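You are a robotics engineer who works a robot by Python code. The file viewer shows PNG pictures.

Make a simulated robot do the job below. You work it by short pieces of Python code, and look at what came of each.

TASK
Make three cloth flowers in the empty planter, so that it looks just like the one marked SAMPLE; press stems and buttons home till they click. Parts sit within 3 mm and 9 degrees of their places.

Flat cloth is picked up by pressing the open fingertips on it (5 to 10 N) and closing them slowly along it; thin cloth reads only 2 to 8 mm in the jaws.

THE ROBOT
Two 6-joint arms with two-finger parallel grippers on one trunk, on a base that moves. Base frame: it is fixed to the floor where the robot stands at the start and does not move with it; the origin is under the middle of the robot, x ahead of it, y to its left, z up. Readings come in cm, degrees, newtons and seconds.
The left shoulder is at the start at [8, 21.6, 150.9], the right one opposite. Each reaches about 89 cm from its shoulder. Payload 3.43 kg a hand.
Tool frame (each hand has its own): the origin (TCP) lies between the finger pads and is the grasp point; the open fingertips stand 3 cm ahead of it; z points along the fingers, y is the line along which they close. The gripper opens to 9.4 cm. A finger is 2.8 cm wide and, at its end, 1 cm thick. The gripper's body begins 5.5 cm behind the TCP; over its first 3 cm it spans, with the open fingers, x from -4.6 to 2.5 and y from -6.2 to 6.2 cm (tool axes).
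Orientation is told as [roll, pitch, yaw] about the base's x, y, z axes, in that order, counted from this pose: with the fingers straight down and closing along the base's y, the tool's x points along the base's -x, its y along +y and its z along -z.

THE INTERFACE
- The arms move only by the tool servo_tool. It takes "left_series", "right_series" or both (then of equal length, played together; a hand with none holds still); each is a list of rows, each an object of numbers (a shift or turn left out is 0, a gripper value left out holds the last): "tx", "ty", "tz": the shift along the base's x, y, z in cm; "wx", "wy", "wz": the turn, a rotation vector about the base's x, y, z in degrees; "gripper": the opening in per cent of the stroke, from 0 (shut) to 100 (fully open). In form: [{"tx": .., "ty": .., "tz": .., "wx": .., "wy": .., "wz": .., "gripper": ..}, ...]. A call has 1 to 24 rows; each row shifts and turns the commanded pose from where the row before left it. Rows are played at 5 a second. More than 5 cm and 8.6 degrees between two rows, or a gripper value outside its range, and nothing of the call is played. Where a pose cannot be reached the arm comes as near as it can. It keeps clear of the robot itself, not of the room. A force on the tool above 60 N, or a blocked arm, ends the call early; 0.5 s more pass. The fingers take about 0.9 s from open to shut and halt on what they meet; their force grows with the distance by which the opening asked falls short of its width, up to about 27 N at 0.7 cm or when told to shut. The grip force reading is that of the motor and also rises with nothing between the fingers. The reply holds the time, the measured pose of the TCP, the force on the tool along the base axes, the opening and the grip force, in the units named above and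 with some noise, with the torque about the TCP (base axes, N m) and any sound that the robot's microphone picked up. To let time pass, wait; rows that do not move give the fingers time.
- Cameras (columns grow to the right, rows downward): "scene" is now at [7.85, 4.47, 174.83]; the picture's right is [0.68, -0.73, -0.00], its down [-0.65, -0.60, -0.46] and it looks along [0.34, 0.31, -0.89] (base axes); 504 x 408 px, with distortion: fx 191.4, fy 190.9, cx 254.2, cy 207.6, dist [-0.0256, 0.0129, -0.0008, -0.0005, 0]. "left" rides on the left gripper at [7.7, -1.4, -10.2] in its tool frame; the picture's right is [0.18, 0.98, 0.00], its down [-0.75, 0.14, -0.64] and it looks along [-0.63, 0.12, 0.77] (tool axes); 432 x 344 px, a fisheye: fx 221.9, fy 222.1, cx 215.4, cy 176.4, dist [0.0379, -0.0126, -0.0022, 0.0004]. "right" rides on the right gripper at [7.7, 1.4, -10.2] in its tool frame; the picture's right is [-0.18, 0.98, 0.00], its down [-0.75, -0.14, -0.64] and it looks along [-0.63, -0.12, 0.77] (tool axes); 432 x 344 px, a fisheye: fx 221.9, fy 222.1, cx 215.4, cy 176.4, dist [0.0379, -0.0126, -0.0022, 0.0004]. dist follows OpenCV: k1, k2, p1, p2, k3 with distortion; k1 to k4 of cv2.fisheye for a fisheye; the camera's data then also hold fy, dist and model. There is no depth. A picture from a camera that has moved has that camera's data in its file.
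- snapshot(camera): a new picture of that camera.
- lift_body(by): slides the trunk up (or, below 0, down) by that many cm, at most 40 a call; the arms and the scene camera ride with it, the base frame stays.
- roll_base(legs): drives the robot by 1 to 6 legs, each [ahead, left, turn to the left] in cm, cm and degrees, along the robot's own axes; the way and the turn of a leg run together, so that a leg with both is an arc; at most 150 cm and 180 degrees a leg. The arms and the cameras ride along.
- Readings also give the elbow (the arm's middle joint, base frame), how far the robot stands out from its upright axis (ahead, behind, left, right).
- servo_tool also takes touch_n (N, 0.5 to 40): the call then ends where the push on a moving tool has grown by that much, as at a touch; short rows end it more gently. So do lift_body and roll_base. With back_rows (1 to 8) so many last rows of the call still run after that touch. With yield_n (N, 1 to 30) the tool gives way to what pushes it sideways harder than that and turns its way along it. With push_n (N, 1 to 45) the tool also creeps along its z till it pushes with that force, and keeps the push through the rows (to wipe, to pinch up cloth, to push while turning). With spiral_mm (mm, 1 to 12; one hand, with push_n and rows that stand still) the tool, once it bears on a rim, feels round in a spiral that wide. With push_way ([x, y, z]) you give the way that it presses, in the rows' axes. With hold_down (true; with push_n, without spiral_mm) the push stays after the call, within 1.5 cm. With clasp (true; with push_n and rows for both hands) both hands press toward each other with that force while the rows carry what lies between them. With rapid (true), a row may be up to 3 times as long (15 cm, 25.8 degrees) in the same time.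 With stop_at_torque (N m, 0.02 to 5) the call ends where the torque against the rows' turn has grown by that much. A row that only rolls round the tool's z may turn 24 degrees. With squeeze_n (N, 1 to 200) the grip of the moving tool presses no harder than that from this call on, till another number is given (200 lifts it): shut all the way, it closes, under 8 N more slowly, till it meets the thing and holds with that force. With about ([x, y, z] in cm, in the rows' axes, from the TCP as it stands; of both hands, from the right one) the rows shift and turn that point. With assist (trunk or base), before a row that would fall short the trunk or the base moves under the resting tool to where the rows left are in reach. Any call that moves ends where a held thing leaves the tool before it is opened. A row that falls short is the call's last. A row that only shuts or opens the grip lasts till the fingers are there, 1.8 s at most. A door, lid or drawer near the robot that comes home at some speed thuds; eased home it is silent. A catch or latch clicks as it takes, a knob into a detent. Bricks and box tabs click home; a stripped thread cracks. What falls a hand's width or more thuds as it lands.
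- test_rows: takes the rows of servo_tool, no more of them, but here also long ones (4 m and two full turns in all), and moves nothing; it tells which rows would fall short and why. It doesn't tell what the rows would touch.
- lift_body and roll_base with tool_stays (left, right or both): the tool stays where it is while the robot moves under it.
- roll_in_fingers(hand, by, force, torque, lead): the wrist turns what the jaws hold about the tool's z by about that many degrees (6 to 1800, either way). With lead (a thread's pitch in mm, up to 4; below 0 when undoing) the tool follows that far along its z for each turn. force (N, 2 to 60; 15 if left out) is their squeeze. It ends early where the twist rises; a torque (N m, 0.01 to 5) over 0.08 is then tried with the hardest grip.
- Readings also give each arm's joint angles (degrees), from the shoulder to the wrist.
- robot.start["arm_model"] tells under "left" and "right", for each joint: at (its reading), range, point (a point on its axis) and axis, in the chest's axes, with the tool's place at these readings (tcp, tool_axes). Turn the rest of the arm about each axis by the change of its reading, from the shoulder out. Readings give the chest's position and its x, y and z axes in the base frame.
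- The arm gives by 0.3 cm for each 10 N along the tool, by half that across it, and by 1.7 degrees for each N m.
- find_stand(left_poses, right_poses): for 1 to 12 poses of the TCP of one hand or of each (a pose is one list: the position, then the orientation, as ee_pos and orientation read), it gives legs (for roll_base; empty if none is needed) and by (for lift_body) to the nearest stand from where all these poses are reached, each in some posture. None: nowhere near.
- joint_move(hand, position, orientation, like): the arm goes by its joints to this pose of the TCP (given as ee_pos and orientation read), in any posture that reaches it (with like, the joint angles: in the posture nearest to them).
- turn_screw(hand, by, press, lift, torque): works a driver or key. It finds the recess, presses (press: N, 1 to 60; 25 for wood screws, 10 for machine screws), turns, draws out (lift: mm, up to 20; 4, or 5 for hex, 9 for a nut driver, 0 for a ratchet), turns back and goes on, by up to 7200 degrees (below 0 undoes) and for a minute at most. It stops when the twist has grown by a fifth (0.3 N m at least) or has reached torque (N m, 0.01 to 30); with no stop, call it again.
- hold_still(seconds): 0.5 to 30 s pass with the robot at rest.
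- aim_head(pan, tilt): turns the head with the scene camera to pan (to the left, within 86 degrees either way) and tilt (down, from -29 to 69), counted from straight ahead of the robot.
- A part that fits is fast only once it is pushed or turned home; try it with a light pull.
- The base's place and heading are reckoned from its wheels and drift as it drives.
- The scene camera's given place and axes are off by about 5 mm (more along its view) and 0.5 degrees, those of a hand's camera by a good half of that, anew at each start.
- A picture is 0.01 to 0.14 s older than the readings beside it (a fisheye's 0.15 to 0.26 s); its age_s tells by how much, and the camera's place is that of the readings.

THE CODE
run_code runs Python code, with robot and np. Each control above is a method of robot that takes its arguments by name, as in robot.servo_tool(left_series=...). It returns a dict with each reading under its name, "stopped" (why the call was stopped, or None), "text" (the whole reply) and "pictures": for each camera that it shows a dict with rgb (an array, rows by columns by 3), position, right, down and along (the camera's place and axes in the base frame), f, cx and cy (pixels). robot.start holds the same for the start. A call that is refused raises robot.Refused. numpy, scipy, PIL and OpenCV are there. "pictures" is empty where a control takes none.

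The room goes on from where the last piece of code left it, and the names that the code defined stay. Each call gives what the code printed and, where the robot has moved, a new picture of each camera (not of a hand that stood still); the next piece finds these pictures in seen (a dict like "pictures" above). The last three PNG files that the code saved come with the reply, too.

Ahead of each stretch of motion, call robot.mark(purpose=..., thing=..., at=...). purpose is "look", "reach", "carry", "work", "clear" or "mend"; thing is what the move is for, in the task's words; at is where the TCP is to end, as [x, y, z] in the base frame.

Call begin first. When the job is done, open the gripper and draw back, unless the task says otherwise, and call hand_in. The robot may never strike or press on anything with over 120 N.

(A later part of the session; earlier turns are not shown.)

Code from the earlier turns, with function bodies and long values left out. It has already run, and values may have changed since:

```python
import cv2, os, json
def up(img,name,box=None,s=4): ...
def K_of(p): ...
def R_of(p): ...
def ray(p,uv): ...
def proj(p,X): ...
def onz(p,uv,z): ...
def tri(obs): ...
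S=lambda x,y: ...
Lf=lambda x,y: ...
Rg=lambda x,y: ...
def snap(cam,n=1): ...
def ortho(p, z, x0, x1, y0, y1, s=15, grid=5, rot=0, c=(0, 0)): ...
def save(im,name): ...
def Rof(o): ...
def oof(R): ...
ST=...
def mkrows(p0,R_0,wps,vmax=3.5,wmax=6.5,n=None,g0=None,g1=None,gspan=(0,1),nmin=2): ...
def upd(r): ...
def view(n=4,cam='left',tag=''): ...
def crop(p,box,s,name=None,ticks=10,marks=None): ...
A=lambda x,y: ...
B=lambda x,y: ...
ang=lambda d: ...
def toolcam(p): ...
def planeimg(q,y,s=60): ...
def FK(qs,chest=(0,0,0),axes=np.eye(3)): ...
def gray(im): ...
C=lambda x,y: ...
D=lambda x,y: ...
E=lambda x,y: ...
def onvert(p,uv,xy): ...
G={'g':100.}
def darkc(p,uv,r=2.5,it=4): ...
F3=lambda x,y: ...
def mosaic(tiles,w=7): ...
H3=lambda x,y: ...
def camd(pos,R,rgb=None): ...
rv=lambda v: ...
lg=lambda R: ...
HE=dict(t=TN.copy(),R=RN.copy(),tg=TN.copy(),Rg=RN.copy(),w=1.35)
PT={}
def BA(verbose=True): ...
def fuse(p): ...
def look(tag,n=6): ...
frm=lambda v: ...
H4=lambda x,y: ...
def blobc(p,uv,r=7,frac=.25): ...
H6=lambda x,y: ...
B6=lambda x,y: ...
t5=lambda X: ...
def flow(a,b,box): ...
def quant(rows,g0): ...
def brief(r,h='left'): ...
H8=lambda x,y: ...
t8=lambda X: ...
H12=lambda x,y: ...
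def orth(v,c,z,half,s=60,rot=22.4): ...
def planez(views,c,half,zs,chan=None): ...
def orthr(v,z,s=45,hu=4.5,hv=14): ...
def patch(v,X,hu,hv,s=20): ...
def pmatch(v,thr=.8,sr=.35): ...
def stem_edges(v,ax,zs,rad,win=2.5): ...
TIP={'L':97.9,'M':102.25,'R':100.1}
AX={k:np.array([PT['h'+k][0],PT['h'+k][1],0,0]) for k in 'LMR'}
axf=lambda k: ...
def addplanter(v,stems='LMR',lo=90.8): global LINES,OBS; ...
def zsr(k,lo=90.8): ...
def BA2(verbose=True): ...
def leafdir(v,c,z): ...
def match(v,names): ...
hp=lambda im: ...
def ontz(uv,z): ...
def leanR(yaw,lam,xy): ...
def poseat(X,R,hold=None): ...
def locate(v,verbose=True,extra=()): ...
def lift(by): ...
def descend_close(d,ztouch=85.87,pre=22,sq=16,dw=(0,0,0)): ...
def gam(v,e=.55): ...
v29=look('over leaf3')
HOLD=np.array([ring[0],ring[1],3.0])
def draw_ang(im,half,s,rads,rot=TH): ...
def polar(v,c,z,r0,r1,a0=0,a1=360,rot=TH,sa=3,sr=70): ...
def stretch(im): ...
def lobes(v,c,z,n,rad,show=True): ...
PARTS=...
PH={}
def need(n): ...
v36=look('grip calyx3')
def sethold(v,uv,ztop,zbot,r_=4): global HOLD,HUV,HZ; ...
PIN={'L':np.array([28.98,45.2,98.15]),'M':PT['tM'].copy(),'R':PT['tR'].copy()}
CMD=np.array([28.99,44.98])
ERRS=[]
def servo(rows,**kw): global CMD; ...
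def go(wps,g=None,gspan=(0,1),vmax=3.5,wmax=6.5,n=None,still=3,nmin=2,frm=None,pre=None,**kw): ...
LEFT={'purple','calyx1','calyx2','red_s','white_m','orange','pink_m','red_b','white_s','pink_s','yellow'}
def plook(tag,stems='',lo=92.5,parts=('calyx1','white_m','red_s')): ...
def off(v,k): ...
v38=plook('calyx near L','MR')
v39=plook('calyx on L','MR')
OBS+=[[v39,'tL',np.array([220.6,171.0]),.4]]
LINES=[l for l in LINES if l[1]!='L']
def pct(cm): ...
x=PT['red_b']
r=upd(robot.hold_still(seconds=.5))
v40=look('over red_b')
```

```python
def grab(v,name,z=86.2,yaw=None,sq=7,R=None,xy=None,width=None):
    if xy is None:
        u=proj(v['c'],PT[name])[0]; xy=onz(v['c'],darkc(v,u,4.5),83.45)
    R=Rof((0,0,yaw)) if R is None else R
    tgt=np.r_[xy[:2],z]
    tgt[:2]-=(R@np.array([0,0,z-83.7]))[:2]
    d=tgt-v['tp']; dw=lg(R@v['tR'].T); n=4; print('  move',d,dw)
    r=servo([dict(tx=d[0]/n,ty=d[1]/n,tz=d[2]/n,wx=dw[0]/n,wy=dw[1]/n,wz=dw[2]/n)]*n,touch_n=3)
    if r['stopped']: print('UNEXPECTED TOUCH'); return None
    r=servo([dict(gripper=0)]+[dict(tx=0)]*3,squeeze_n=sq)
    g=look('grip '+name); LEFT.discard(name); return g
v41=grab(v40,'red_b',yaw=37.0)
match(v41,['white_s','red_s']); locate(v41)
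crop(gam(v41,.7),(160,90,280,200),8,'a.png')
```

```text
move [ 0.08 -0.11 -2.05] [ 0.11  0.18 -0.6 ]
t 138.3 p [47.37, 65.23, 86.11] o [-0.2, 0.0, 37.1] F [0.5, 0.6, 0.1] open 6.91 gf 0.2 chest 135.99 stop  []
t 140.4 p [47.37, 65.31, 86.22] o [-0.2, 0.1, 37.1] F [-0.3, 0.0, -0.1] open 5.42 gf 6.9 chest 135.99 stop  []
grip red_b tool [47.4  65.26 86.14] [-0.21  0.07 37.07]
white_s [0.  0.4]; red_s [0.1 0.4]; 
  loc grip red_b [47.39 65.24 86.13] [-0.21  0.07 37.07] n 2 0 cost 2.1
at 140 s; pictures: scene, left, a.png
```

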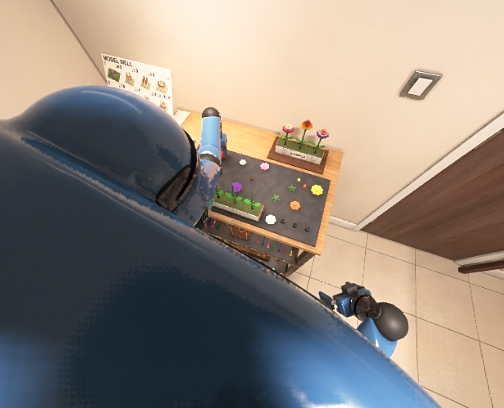

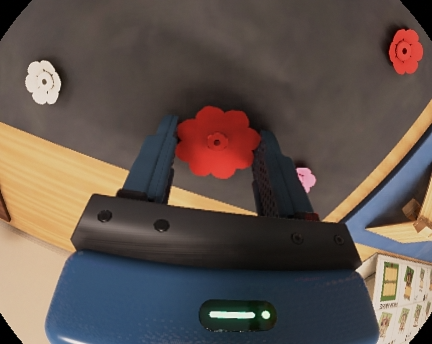

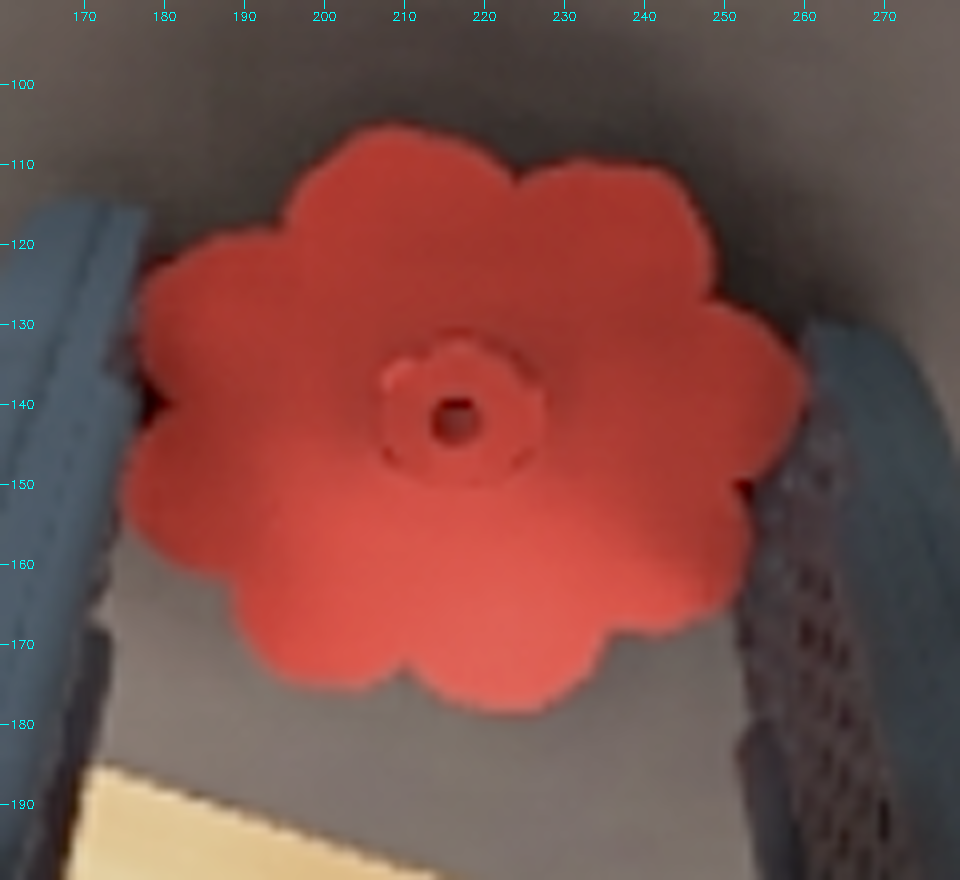

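```python
sethold(v41,(216.5,142.1),83.45,82.87)
def carry(k,R,via,h=.45,vmax=3.2,top=1.0):
    """end with the hub's bottom h over the pin; aim from the commanded xy"""
    w=poseat(PIN[k]+[0,0,h],R); wps=list(via)
    if top>0: wps.append((w[0]+[0,0,top],w[1],1.5))
    wps.append(w)
    p0=np.r_[CMD+BIAS,ST['left']['p'][2]]
    return go(wps,frm=(p0,ST['left']['o']),vmax=vmax)
BIAS=np.array([-.04,.03])
robot.mark(purpose='carry',thing='large red petal',at=[29,45.2,98.6])
r=lift(15)
r=carry('L',Rof((0,0,34.1)),[])
v42=plook('red over L','MR'); off(v42,'L'); print(darkc(v42,HUV,4))
crop(v42,(160,60,280,190),7,'a.png',marks=list(proj(v42['c'],[PIN['L'],np.r_[PIN['L'][:2],91.2],PT['hL']])))
```

```text
hole px [216.09 141.38] top [ 0.09 -0.04  2.68] bottom [ 0.09 -0.04  3.26]
t 142.8 p [47.28, 65.26, 101.04] o [-0.2, 0.1, 37.1] F [1.1, 0.0, -0.3] open 5.42 gf 7.2 chest 150.7 stop  []
t 145.8 p [28.95, 45.31, 102.03] o [0.0, 0.3, 34.3] F [0.2, -0.5, 0.4] open 5.42 gf 7.1 chest 150.7 stop  []
  loc red over L [ 29.12  45.33 101.99] [-0.01  0.26 34.26] n 20 30 cost 17.2
  err vs cmd [0.02 0.06]
  hub bottom [29.06 45.23 98.73] to pin [-0.05 -0.02 -0.51] in tool [0.05 0.01 0.51]
[216.24 142.36]
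at 146 s; pictures: scene, right, left, a.png
```

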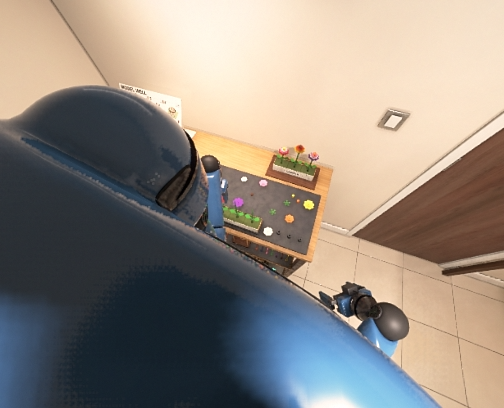

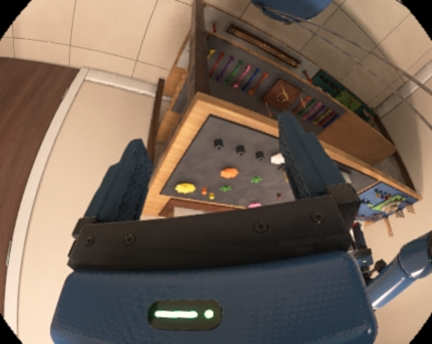

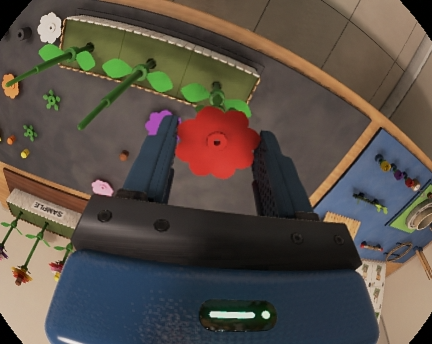

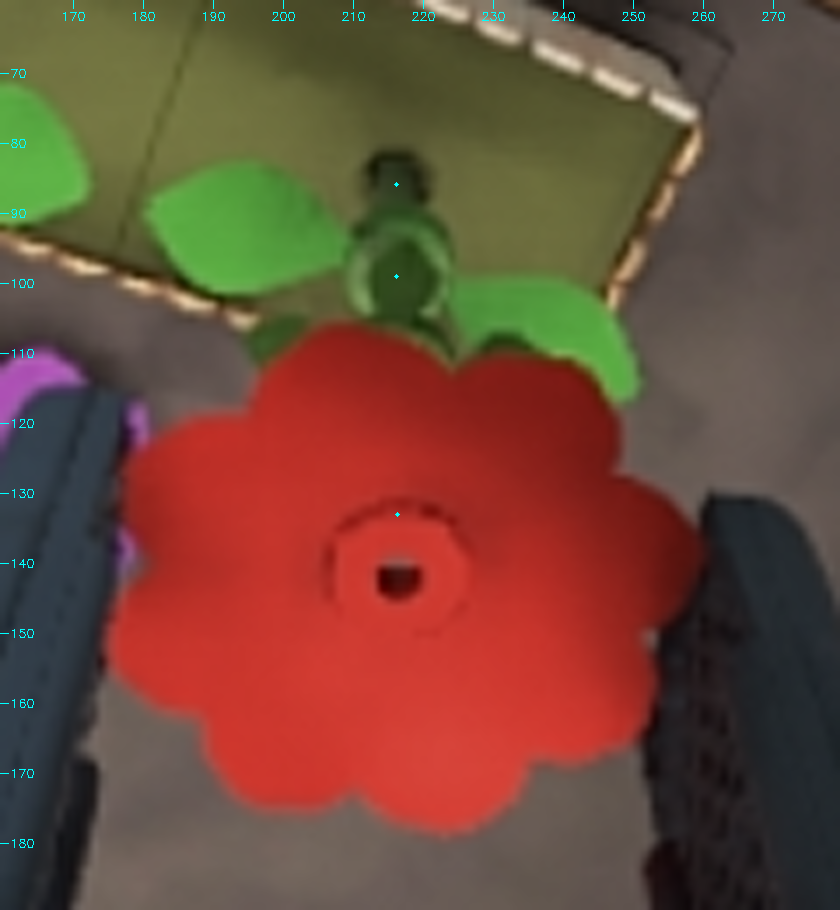

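```python
def hold_px(v,uv,zbot_minus_top=-.58,Rpick=None):
    global HOLD,HUV
    HUV=np.array(uv,float); h=ontz(HUV,HZ); HOLD=h+(np.array([0,0,.58]) if Rpick is None else Rpick.T@np.array([0,0,-.58])); print('  HOLD',HOLD)
hold_px(v42,(216.4,141.9)); d=off(v42,'L')
def thread(v,k,seat,d,gain=.7,touch=2.5,dw=(0,0,0),over=.45):
    """seat: height of the hub's bottom when seated"""
    b=(v['tp']+v['tR']@HOLD)[2]; tot=b-seat
    rows=[dict(tx=d[0]*gain,ty=d[1]*gain,tz=-.2,wx=dw[0],wy=dw[1],wz=dw[2])]+[dict(tz=-.25)]*3
    rest=tot-.95-.3
    if rest>0: n=int(np.ceil(rest/.5)); rows+=[dict(tz=-rest/n)]*n
    else: rest=0
    left=tot-.95-rest+over
    if left>.01: n=int(np.ceil(left/.2)); rows+=[dict(tz=-left/n)]*n
    r=servo(rows,touch_n=touch)
    r=upd(robot.hold_still(seconds=.5)); print('  F',r['left_force'])
    g=plook('threaded '+k,{'L':'MR','R':'M','M':''}[k]); off(g,k); return g
v43=thread(v42,'L',95.2,d,gain=.5)
crop(gam(v43,.7),(160,80,280,190),7,'a.png',marks=list(proj(v43['c'],[PIN['L']])))
```

```text
HOLD [ 0.05 -0.02  3.26]
  hub bottom [29.07 45.28 98.73] to pin [-0.06 -0.07 -0.51] in tool [ 0.09 -0.02  0.51]
t 148.6 p [29.03, 45.24, 98.57] o [0.0, 0.3, 34.4] F [0.0, 0.1, 0.7] open 5.42 gf 7.3 chest 150.7 stop stopped in row 12 (left hand): the force on the tool changed by as much as was asked; the  []
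  F [-0.8, -0.7, 0.8]
  loc threaded L [29.05 45.27 98.62] [-0.03  0.26 34.25] n 16 28 cost 11.8
  err vs cmd [-0.02  0.04]
  hub bottom [29.   45.22 95.36] to pin [ 0.01 -0.01  2.86] in tool [ 0.01 -0.01 -2.86]
at 149 s; pictures: scene, left, a.png
```

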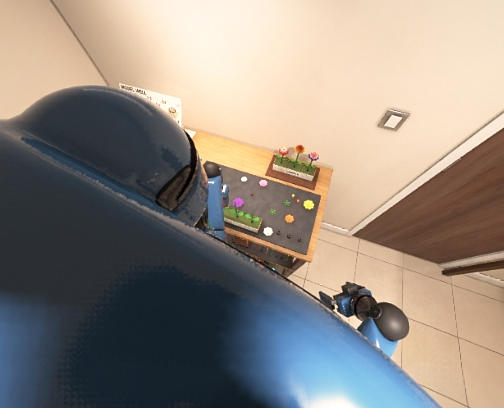

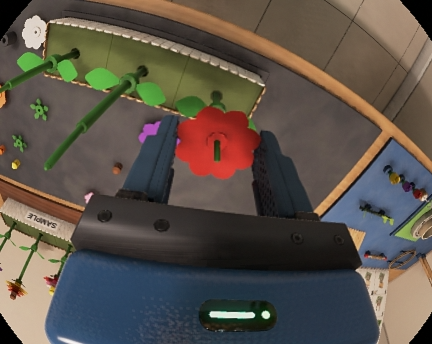

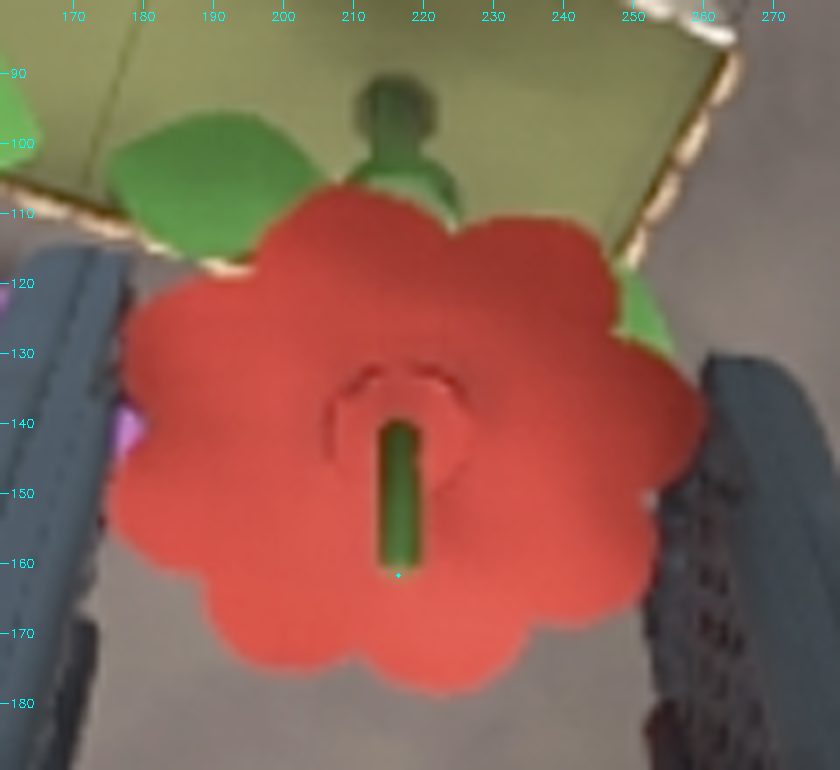

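```python
def rimfit(v,n,c,z0,rad):
    # height at which the outline is centred on the hub
    best=[]
    for z in np.arange(z0-.5,z0+.6,.05):
        s=30; im=orth(v,c,z,rad+.6,s,rot=0).astype(np.float32); col=np.median(im[int((rad+.6)*s)-30:int((rad+.6)*s)+30,int((rad+.6)*s)+25:int((rad+.6)*s)+35].reshape(-1,3),0)
        bg=np.median(np.r_[im[:4].reshape(-1,3),im[-4:].reshape(-1,3)],0); ch=lambda a:a/(a.sum(-1,keepdims=True)+30)
        m=np.linalg.norm(ch(im)-ch(col),axis=2)<np.linalg.norm(ch(im)-ch(bg),axis=2)
        i,j=np.nonzero(m); best.append((np.hypot(i.mean()+.5-m.shape[0]/2,j.mean()+.5-m.shape[1]/2)/s,z))
    return min(best)
print('big',rimfit(v40,8,PT['red_b'],84,2.9),'mid',rimfit(v29,7,PT['orange'],83.9,2.35),'small',rimfit(v41,6,PT['red_s'],83.6,1.8))
def release(op,thing,at):
    robot.mark(purpose='clear',thing=thing,at=[float(a) for a in at]); return servo([dict(gripper=pct(op)),dict(tx=0)])
def reach(name,thing,yaw,op,drop,up,via=(),R=None,z=88.3,vmax=3.3,wmax=7):
    x=PT[name]; p0=np.r_[CMD+BIAS,ST['left']['p'][2]]; o0=ST['left']['o']
    robot.mark(purpose='reach',thing=thing,at=[float(x[0]),float(x[1]),z])
    o1=(0,0,yaw) if R is None else oof(R)
    tgt=np.r_[x[:2],z+drop]
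    if R is not None: tgt[:2]-=(R@np.array([0,0,2.5]))[:2]
    wps=([(np.r_[p0[:2],up[0]],up[1] if len(up)>1 else o0,1.2)] if up else [])+list(via)+[(tgt,o1)]
    r=go(wps,g=pct(op),gspan=(.45,.8),frm=(p0,o0),vmax=vmax,wmax=wmax,still=0 if drop else 3)
    if drop: r=lift(-drop); r=upd(robot.hold_still(seconds=.5))
    v=look('over '+name); match(v,[n for n in LEFT if n in PARTS]); locate(v); print('  err',v['tp'][:2]-CMD)
    if name in PARTS: print('  lobes',lobes(v,PT[name],PARTS[name][2],PARTS[name][0],PARTS[name][1]),PH[name])
    crop(v,(100,30,340,215),4,'a.png'); return v
release(6.3,'large red petal',[29,45.2,102.5])
v44=reach('pink_m','middle pink petal',32.6,6.0,9,(102.6,),via=[((38,45,102),(0,0,34),3)])
```

```text
big (np.float64(0.031117604839635323), np.float64(83.69999999999999)) mid (np.float64(0.017420202235106996), np.float64(83.79999999999998)) small (np.float64(0.020940998016424097), np.float64(83.54999999999997))
t 149.9 p [29.04, 45.25, 98.54] o [0.0, 0.3, 33.8] F [0.0, -0.6, -0.6] open 6.3 gf 0.1 chest 150.7 stop  []
t 152.9 p [58.03, 43.43, 97.5] o [0.2, 0.0, 32.9] F [0.0, -0.3, 0.2] open 6.03 gf 0.0 chest 150.7 stop  []
t 154.5 p [58.03, 43.38, 88.57] o [0.1, -0.3, 32.9] F [0.6, -1.1, 0.3] open 6.03 gf 0.1 chest 141.76 stop  []
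over pink_m tool [58.03 43.32 88.49] [ 0.15 -0.25 32.93]
white_s [-0.5 -0.1]; pink_m [-0.7 -0.7]; 
  loc over pink_m [58.02 43.38 88.51] [ 0.15 -0.25 32.94] n 2 0 cost 3.7
  err [-0.06  0.17]
  lobes (7, np.float64(20.01225869705783)) 19.77069546440067
at 155 s; pictures: scene, right, left, a.png
```

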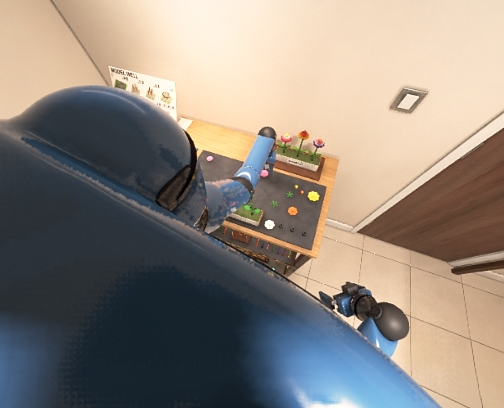

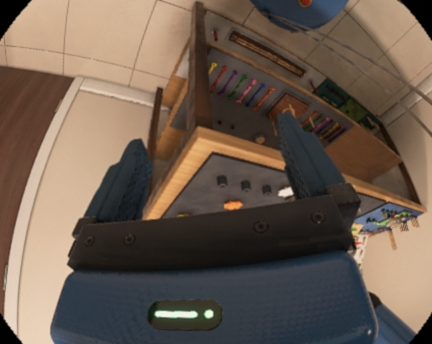

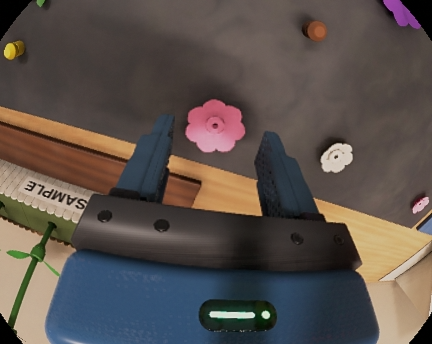

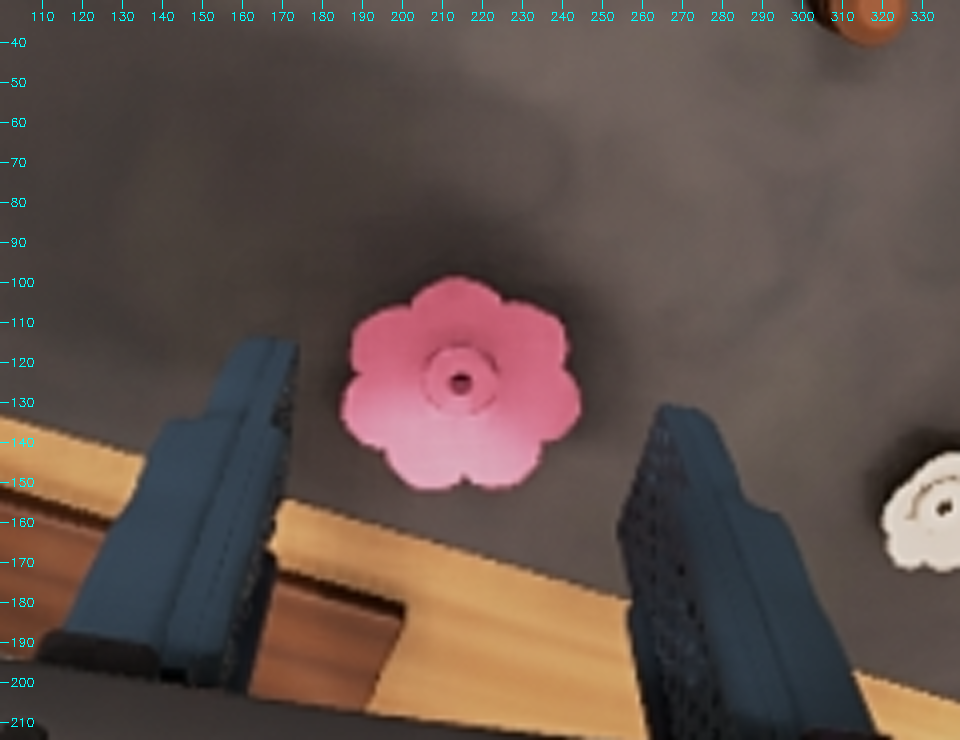

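```python
def holec(v,uv,r_=5):
    """centre of the round hole: pixels that differ from the hub's colour"""
    img=v['rgb'].astype(np.float32); u,w=uv
    for _ in range(4):
        xs=np.arange(-r_-1,r_+1.01,.2); X,Y=np.meshgrid(u+xs,w+xs); p=cv2.remap(img,X.astype(np.float32),Y.astype(np.float32),cv2.INTER_CUBIC)
        d=np.hypot(X-u,Y-w); col=np.median(p[(d>r_-.3)&(d<r_+1)],0); f=np.linalg.norm(p-col,axis=2)
        m=(f>.33*np.percentile(f[d<2.5],60))&(d<r_-.4); u,w=X[m].mean(),Y[m].mean()
    return np.array([u,w])
def sethold(v,uv=None,ztop=83.48,zbot=82.87):
    global HOLD,HUV,HZ
    HZ=v['tp'][2]-ztop
    if uv is None: uv=darkc(v,proj(camd(HE['t'],HE['R']),[0,0,HZ])[0],6.5)
    HUV=holec(v,uv); h=ontz(HUV,HZ); HOLD=h+v['tR'].T@np.array([0,0,zbot-ztop]); print('  hole px',HUV,'bottom',HOLD)
print(holec(v41,(216.1,141.4)),holec(v42,(216.1,141.4)))
v45=grab(v44,'pink_m',z=86.15,yaw=32.8)
match(v45,['white_s']); locate(v45); sethold(v45)
crop(gam(v45,.8),(160,90,280,200),8,'a.png',marks=[HUV])
```

```text
[216.38 142.  ] [216.5  142.35]
  move [-0.01 -0.17 -2.36] [-0.26  0.13 -0.14]
t 156.4 p [57.84, 43.25, 86.15] o [0.1, -0.2, 32.9] F [-0.4, 0.7, 0.3] open 6.03 gf 0.1 chest 141.76 stop  []
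t 158.7 p [57.84, 43.26, 86.18] o [-0.2, -0.1, 32.9] F [-0.9, 0.2, 0.4] open 4.37 gf 5.2 chest 141.76 stop  []
grip pink_m tool [57.96 43.25 86.19] [-0.24 -0.16 32.9 ]
white_s [0.1 0.8]; 
  loc grip pink_m [57.93 43.22 86.15] [-0.24 -0.15 32.91] n 1 0 cost 3.8
  hole px [214.79 143.95] bottom [-0.12 -0.09  3.28]
at 159 s; pictures: scene, left, a.png
```

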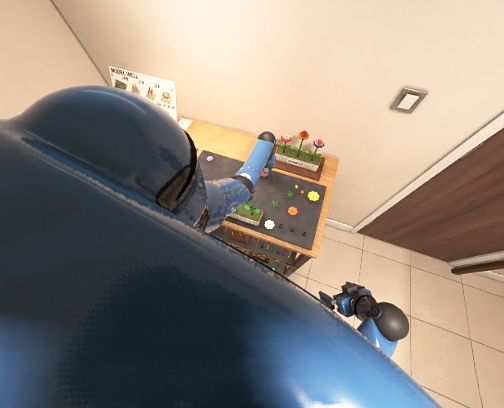

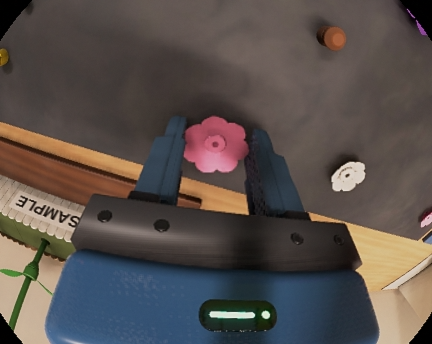

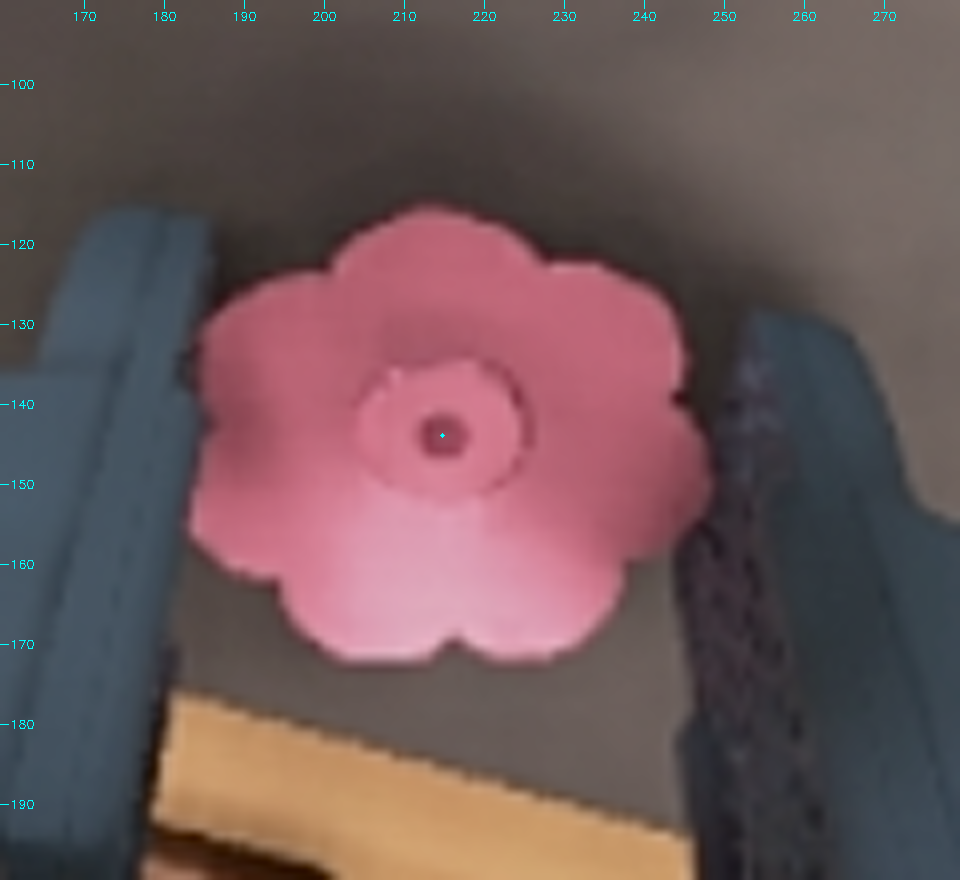

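```python
robot.mark(purpose='carry',thing='middle pink petal',at=[29,45.2,99.6])
r=lift(9)
r=carry('L',Rof((0,0,15.4)),[((37,46.5,102.9),(0,0,20),3)],top=.8)
v46=plook('pink over L','MR'); h=holec(v46,HUV); print(h); d=off(v46,'L')
crop(v46,(160,60,280,190),7,'a.png',marks=list(proj(v46['c'],[PIN['L'],np.r_[PIN['L'][:2],91.2],PT['hL']]))+[h])
```

```text
t 160.4 p [57.84, 43.27, 95.01] o [-0.2, 0.0, 32.9] F [0.7, 0.5, 0.7] open 4.37 gf 5.1 chest 150.56 stop  []
t 163.5 p [28.65, 45.48, 102.15] o [0.0, 0.1, 15.3] F [-0.6, 0.2, -0.7] open 4.37 gf 5.3 chest 150.56 stop  []
  loc pink over L [ 28.7   45.49 102.17] [ 0.03  0.1  15.2 ] n 14 32 cost 10.3
  err vs cmd [-0.2   0.25]
[215.03 143.98]
  hub bottom [28.84 45.43 98.89] to pin [ 0.17 -0.22 -0.67] in tool [-0.11 -0.26  0.67]
at 164 s; pictures: scene, right, left, a.png
```

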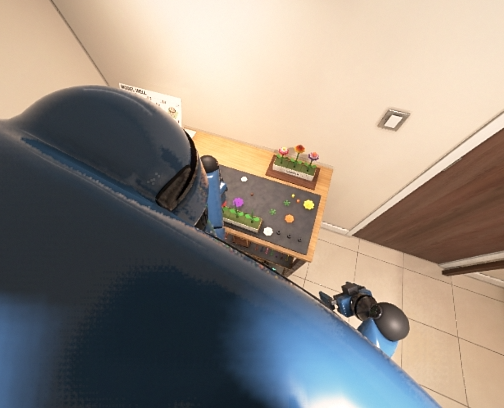

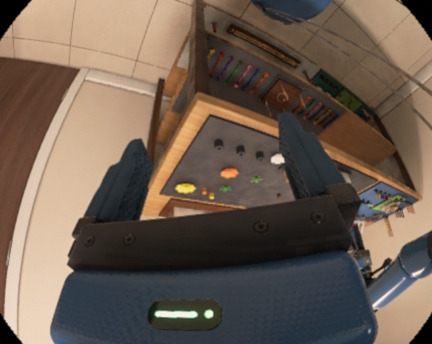

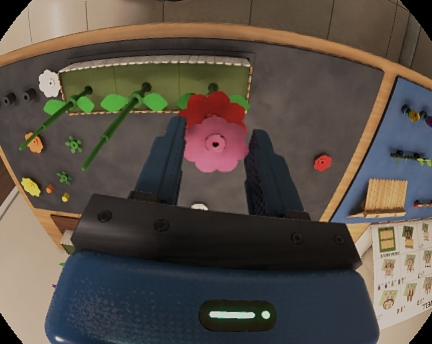

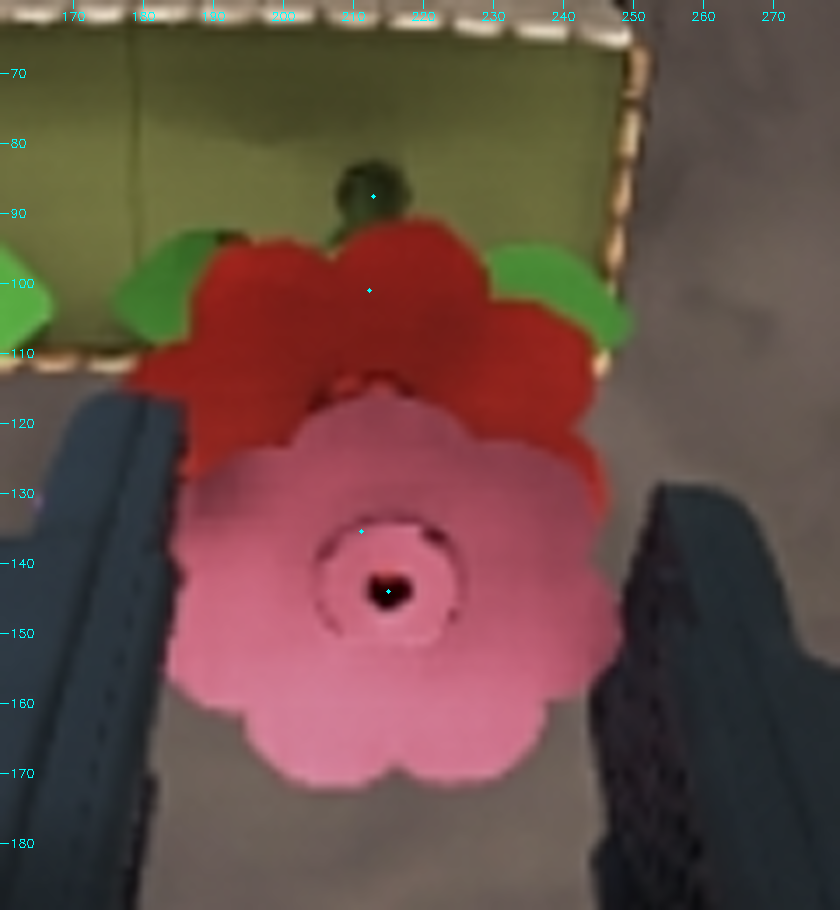

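```python
def sethold_px(uv):
    global HOLD,HUV
    HUV=np.array(uv,float); h=ontz(HUV,HZ); HOLD=HOLD+(h-HTOP[0]); HTOP[0]=h; print('  HOLD',HOLD)
HTOP=[ontz(HUV,HZ)]
sethold_px((215.0,143.6)); d=off(v46,'L')
def nudge(v,k,h=.3,gain=1.):
    d=PIN[k]-(v['tp']+v['tR']@HOLD)
    r=servo([dict(tx=d[0]*gain,ty=d[1]*gain,tz=min(0,d[2]+h))]+[dict(tx=0)]*3,touch_n=2.5)
    g=plook('near '+k,{'L':'MR','R':'M','M':''}[k]); return g,off(g,k)
v47,d=nudge(v46,'L')
```

```text
HOLD [-0.09 -0.08  3.28]
  hub bottom [28.81 45.43 98.89] to pin [ 0.2  -0.22 -0.67] in tool [-0.14 -0.27  0.67]
t 164.5 p [28.9, 45.14, 101.77] o [0.0, 0.1, 15.3] F [-0.2, 0.1, 0.1] open 4.37 gf 5.0 chest 150.56 stop  []
  loc near L [ 28.91  45.14 101.78] [ 0.05  0.08 15.16] n 15 32 cost 9.9
  err vs cmd [-0.2   0.12]
  hub bottom [29.02 45.08 98.5 ] to pin [-0.01  0.13 -0.28] in tool [-0.03  0.13  0.28]
at 165 s; pictures: scene, left
```

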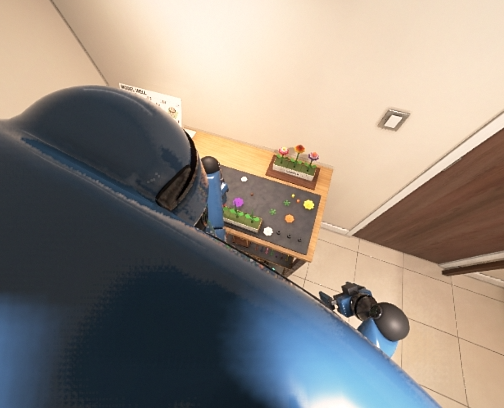

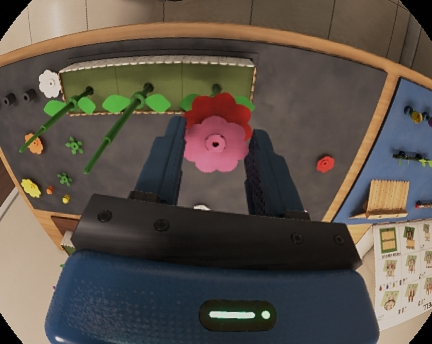

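```python
v48=thread(v47,'L',96.35,d,gain=.7,over=0)
crop(gam(v48,.8),(160,80,280,190),7,'a.png',marks=list(proj(v48['c'],[PIN['L']])))
```

```text
t 166.4 p [28.8, 45.38, 99.62] o [0.0, 0.1, 15.3] F [-0.5, -0.2, 0.6] open 4.37 gf 5.3 chest 150.56 stop  []
  F [-0.5, -0.4, 0.3]
  loc threaded L [28.84 45.3  99.67] [-0.    0.05 15.24] n 13 32 cost 9.3
  err vs cmd [-0.26  0.2 ]
  hub bottom [28.95 45.24 96.39] to pin [ 0.06 -0.03  1.83] in tool [-0.05 -0.05 -1.83]
at 167 s; pictures: scene, left, a.png
```

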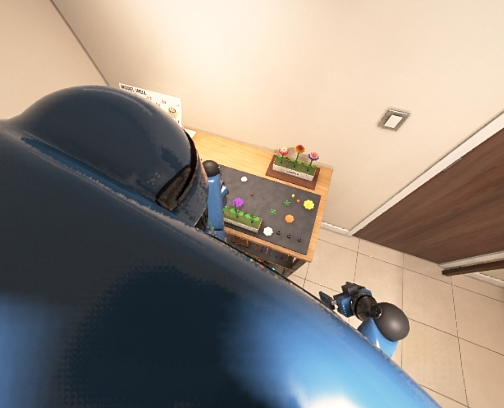

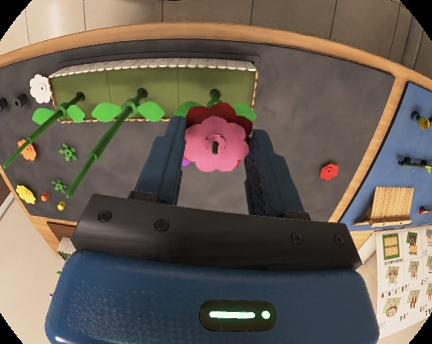

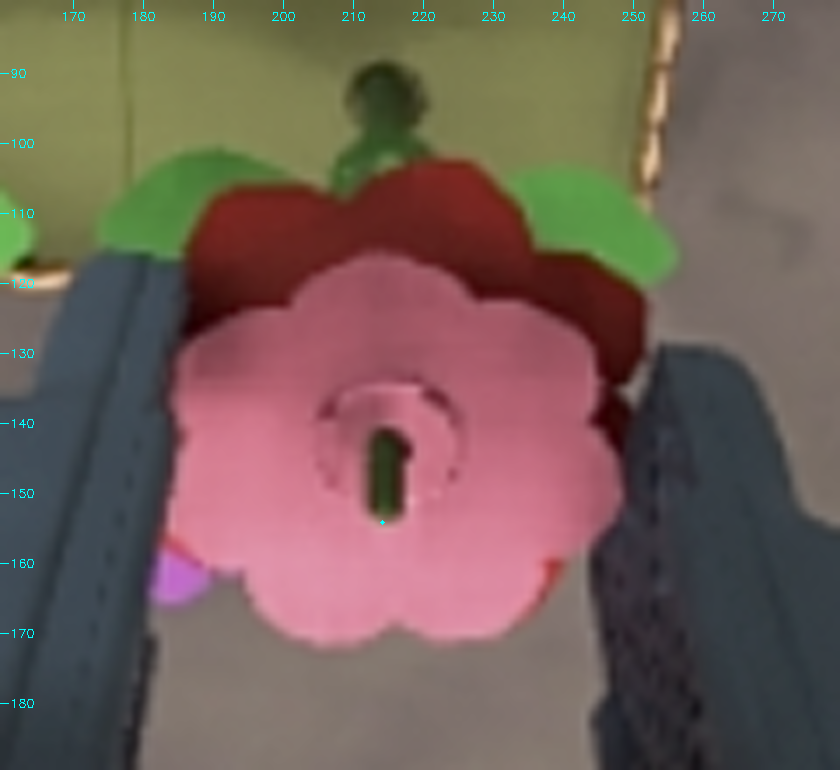

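```python
BIAS=np.zeros(2); CMD=v48['tp'][:2].copy()
release(5.3,'middle pink petal',[28.85,45.3,102.5])
v49=reach('white_s','small white petal',9.0,4.8,9,(102.6,),via=[((37,48,102),(0,0,12),3)])
```

```text
t 167.7 p [28.81, 45.39, 99.59] o [0.0, 0.1, 15.3] F [-0.7, -0.5, 0.4] open 5.27 gf 0.1 chest 150.56 stop  []
t 170.6 p [52.46, 53.22, 97.31] o [0.1, 0.1, 8.9] F [-0.4, 0.1, 0.0] open 4.99 gf 0.0 chest 150.56 stop  []
t 172.6 p [52.47, 53.23, 88.3] o [0.1, 0.1, 8.9] F [-0.2, 0.6, 0.5] open 5.3 gf 0.1 chest 141.74 stop  []
over white_s tool [52.49 53.18 88.34] [0.13 0.12 8.93]
white_s [-0.1 -0.8]; pink_s [ 0.3 -0.1]; 
  loc over white_s [52.54 53.21 88.33] [0.12 0.11 8.94] n 2 0 cost 2.6
  err [0.13 0.04]
  lobes (6, np.float64(11.224174133196849)) 8.960059912349374
at 173 s; pictures: scene, right, left, a.png
```

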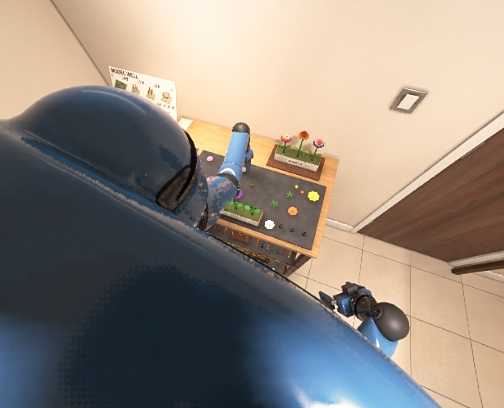

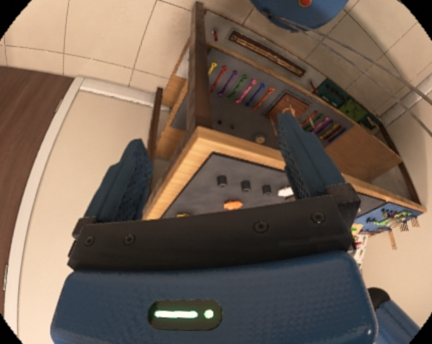

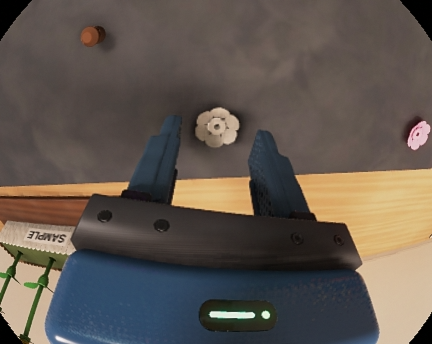

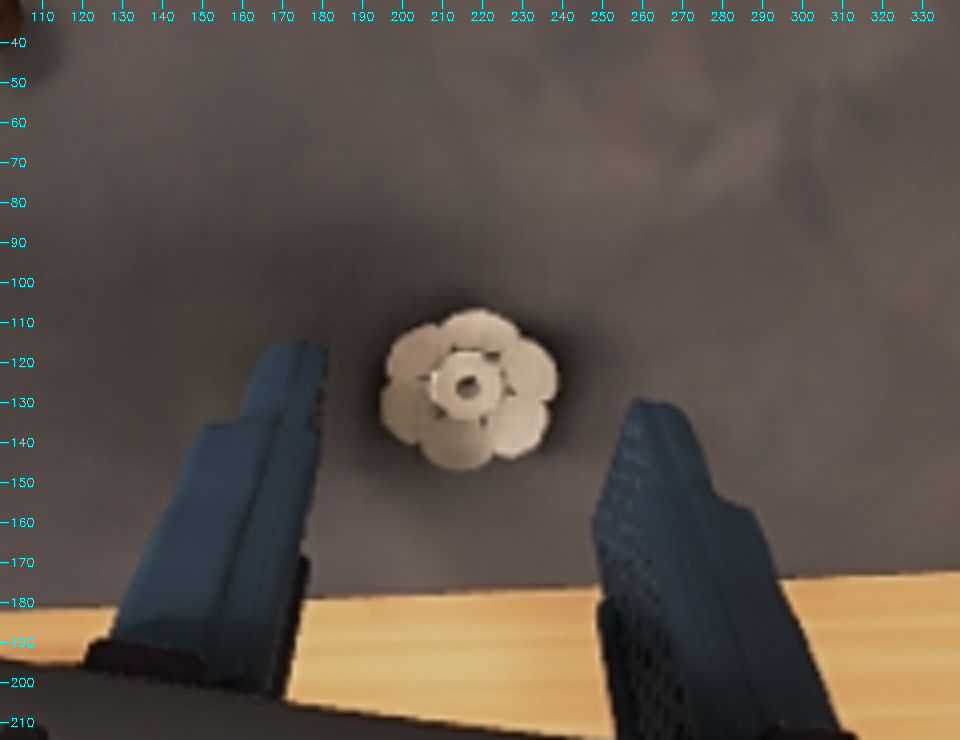

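```python
def grab(v,name,z=86.2,yaw=None,sq=7,R=None,xy=None):
    if xy is None:
        u=proj(v['c'],PT[name])[0]; xy=onz(v['c'],holec(v,darkc(v,u,4.5),4.6),83.47)
    R=Rof((0,0,yaw)) if R is None else R
    tgt=np.r_[xy[:2],z]
    tgt[:2]-=(R@np.array([0,0,z-83.7]))[:2]
    d=tgt-v['tp']; dw=lg(R@v['tR'].T); n=4; print('  move',d,dw)
    r=servo([dict(tx=d[0]/n,ty=d[1]/n,tz=d[2]/n,wx=dw[0]/n,wy=dw[1]/n,wz=dw[2]/n)]*n,touch_n=3)
    if r['stopped']: print('TOUCH'); assert r['left_ee_pos'][2]<86.25
    r=servo([dict(gripper=0)]+[dict(tx=0)]*3,squeeze_n=sq)
    g=look('grip '+name); LEFT.discard(name); match(g,[n for n in LEFT if n in PARTS]); locate(g)
    global CMD; CMD=g['tp'][:2].copy()
    if name in PARTS: sethold(g); HTOP[0]=ontz(HUV,HZ)
    crop(gam(g,.8),(160,90,280,200),7,'a.png',marks=[HUV] if name in PARTS else None)
    return g
v50=grab(v49,'white_s',z=86.05,yaw=9.5)
```

```text
move [-0.11 -0.03 -2.28] [-0.1  -0.13  0.56]
t 174.4 p [52.17, 53.14, 86.04] o [-0.3, -0.2, 9.3] F [0.2, 0.2, 0.9] open 4.98 gf 0.1 chest 141.74 stop  []
t 176.6 p [52.21, 53.14, 86.03] o [-0.3, -0.2, 9.3] F [0.3, -0.4, 0.1] open 3.12 gf 6.4 chest 141.74 stop  []
grip white_s tool [52.27 53.12 86.03] [-0.29 -0.14  9.35]

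  loc grip white_s [52.27 53.12 86.03] [-0.29 -0.13  9.35] n 0 0 cost 2.3
  hole px [215.49 145.16] bottom [-0.14 -0.04  3.16]
at 177 s; pictures: scene, left, a.png
```

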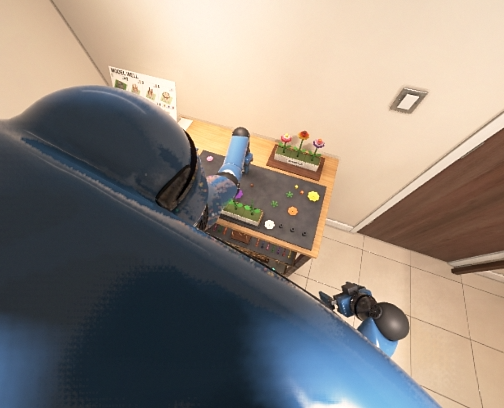

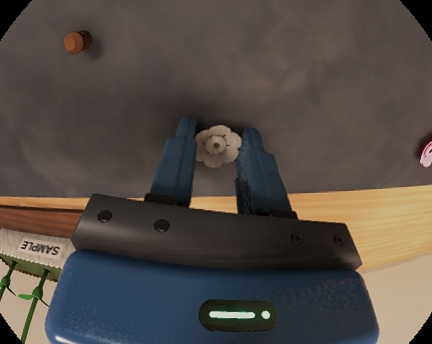

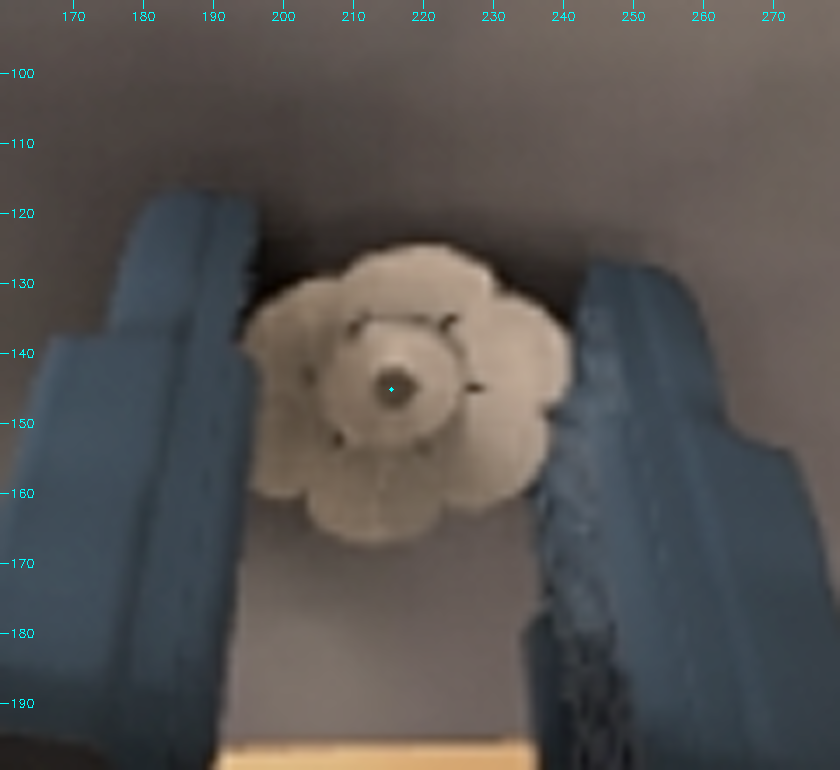

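```python
sethold_px((215.8,145.0))
def hover_report(tag,k):
    v=plook(tag,{'L':'MR','R':'M','M':''}[k]); h=holec(v,HUV); print('  hole now',h,'was',HUV); d=off(v,k)
    crop(gam(v,.8),(160,60,280,190),7,'a.png',marks=list(proj(v['c'],[PIN[k],np.r_[PIN[k][:2],91.2],PT['h'+k]]))+[HUV]); return v,d
robot.mark(purpose='carry',thing='small white petal',at=[29,45.2,100.1])
r=lift(9.1)
r=carry('L',Rof((0,0,-8.4)),[((36,47.5,102.8),(0,0,-3),3)],top=.8)
v51,d=hover_report('white over L','L')
```

```text
HOLD [-0.12 -0.02  3.16]
t 178.2 p [52.33, 53.18, 95.07] o [-0.3, -0.2, 9.3] F [-0.6, -0.8, 0.8] open 3.12 gf 5.7 chest 150.77 stop  []
t 181.1 p [28.8, 45.26, 101.99] o [0.4, 0.2, -8.5] F [0.1, -0.3, -0.3] open 3.12 gf 6.3 chest 150.78 stop  []
  loc white over L [ 28.92  45.25 101.99] [ 0.55  0.17 -8.45] n 15 31 cost 15.4
  err vs cmd [0.02 0.  ]
  hole now [216.04 145.64] was [215.8 145. ]
  hub bottom [29.03 45.24 98.83] to pin [-0.02 -0.03 -0.61] in tool [ 0.01 -0.04  0.61]
at 181 s; pictures: scene, right, left, a.png
```

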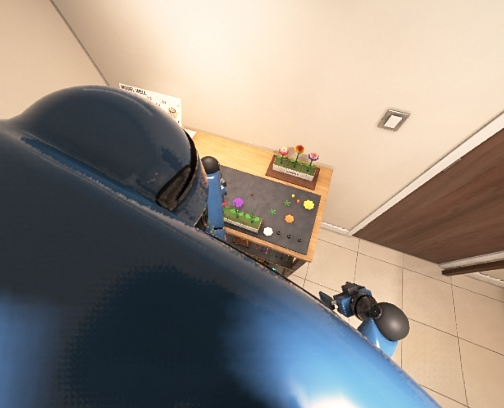

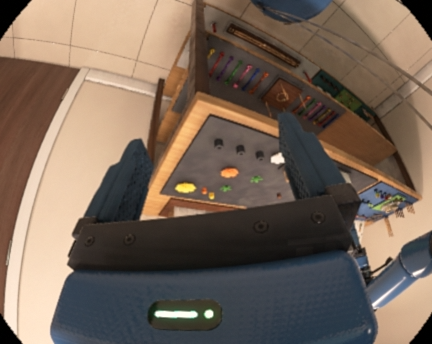

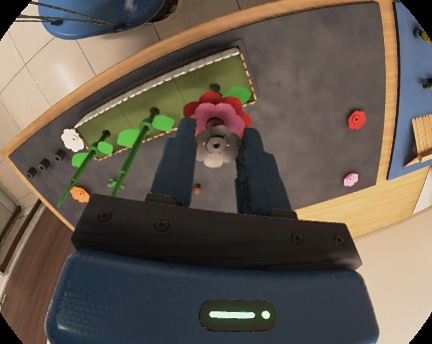

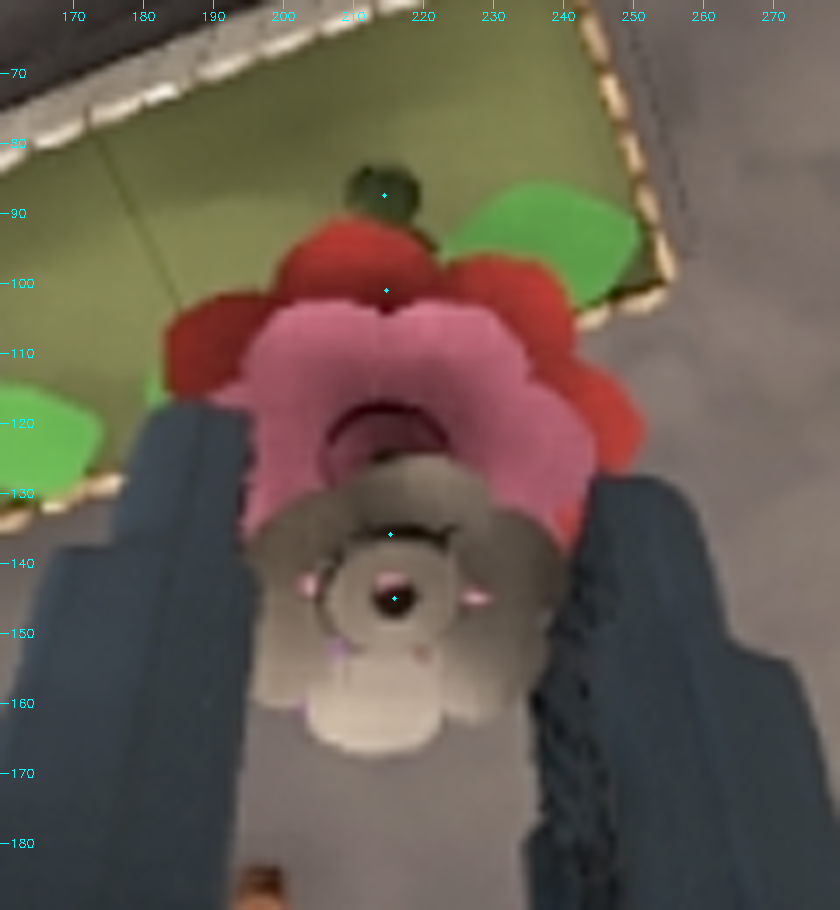

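```python
v52=thread(v51,'L',97.0,d,gain=.5,over=0,dw=(-.4,-.1,0))
crop(gam(v52,.8),(160,80,280,190),7,'a.png',marks=list(proj(v52['c'],[PIN['L']])))
```

```text
t 183.1 p [28.82, 45.32, 100.47] o [-0.2, 0.1, -8.4] F [-0.7, 1.3, 0.0] open 3.12 gf 6.3 chest 150.78 stop stopped in row 7 (left hand): the force on the tool changed by as much as was asked; the c []
  F [0.0, -0.3, 1.0]
  loc threaded L [ 28.93  45.29 100.48] [-0.19  0.09 -8.36] n 16 25 cost 9.0
  err vs cmd [0.04 0.06]
  hub bottom [29.04 45.24 97.32] to pin [-0.03 -0.03  0.9 ] in tool [ 0.02 -0.04 -0.9 ]
at 184 s; pictures: scene, left, a.png
```

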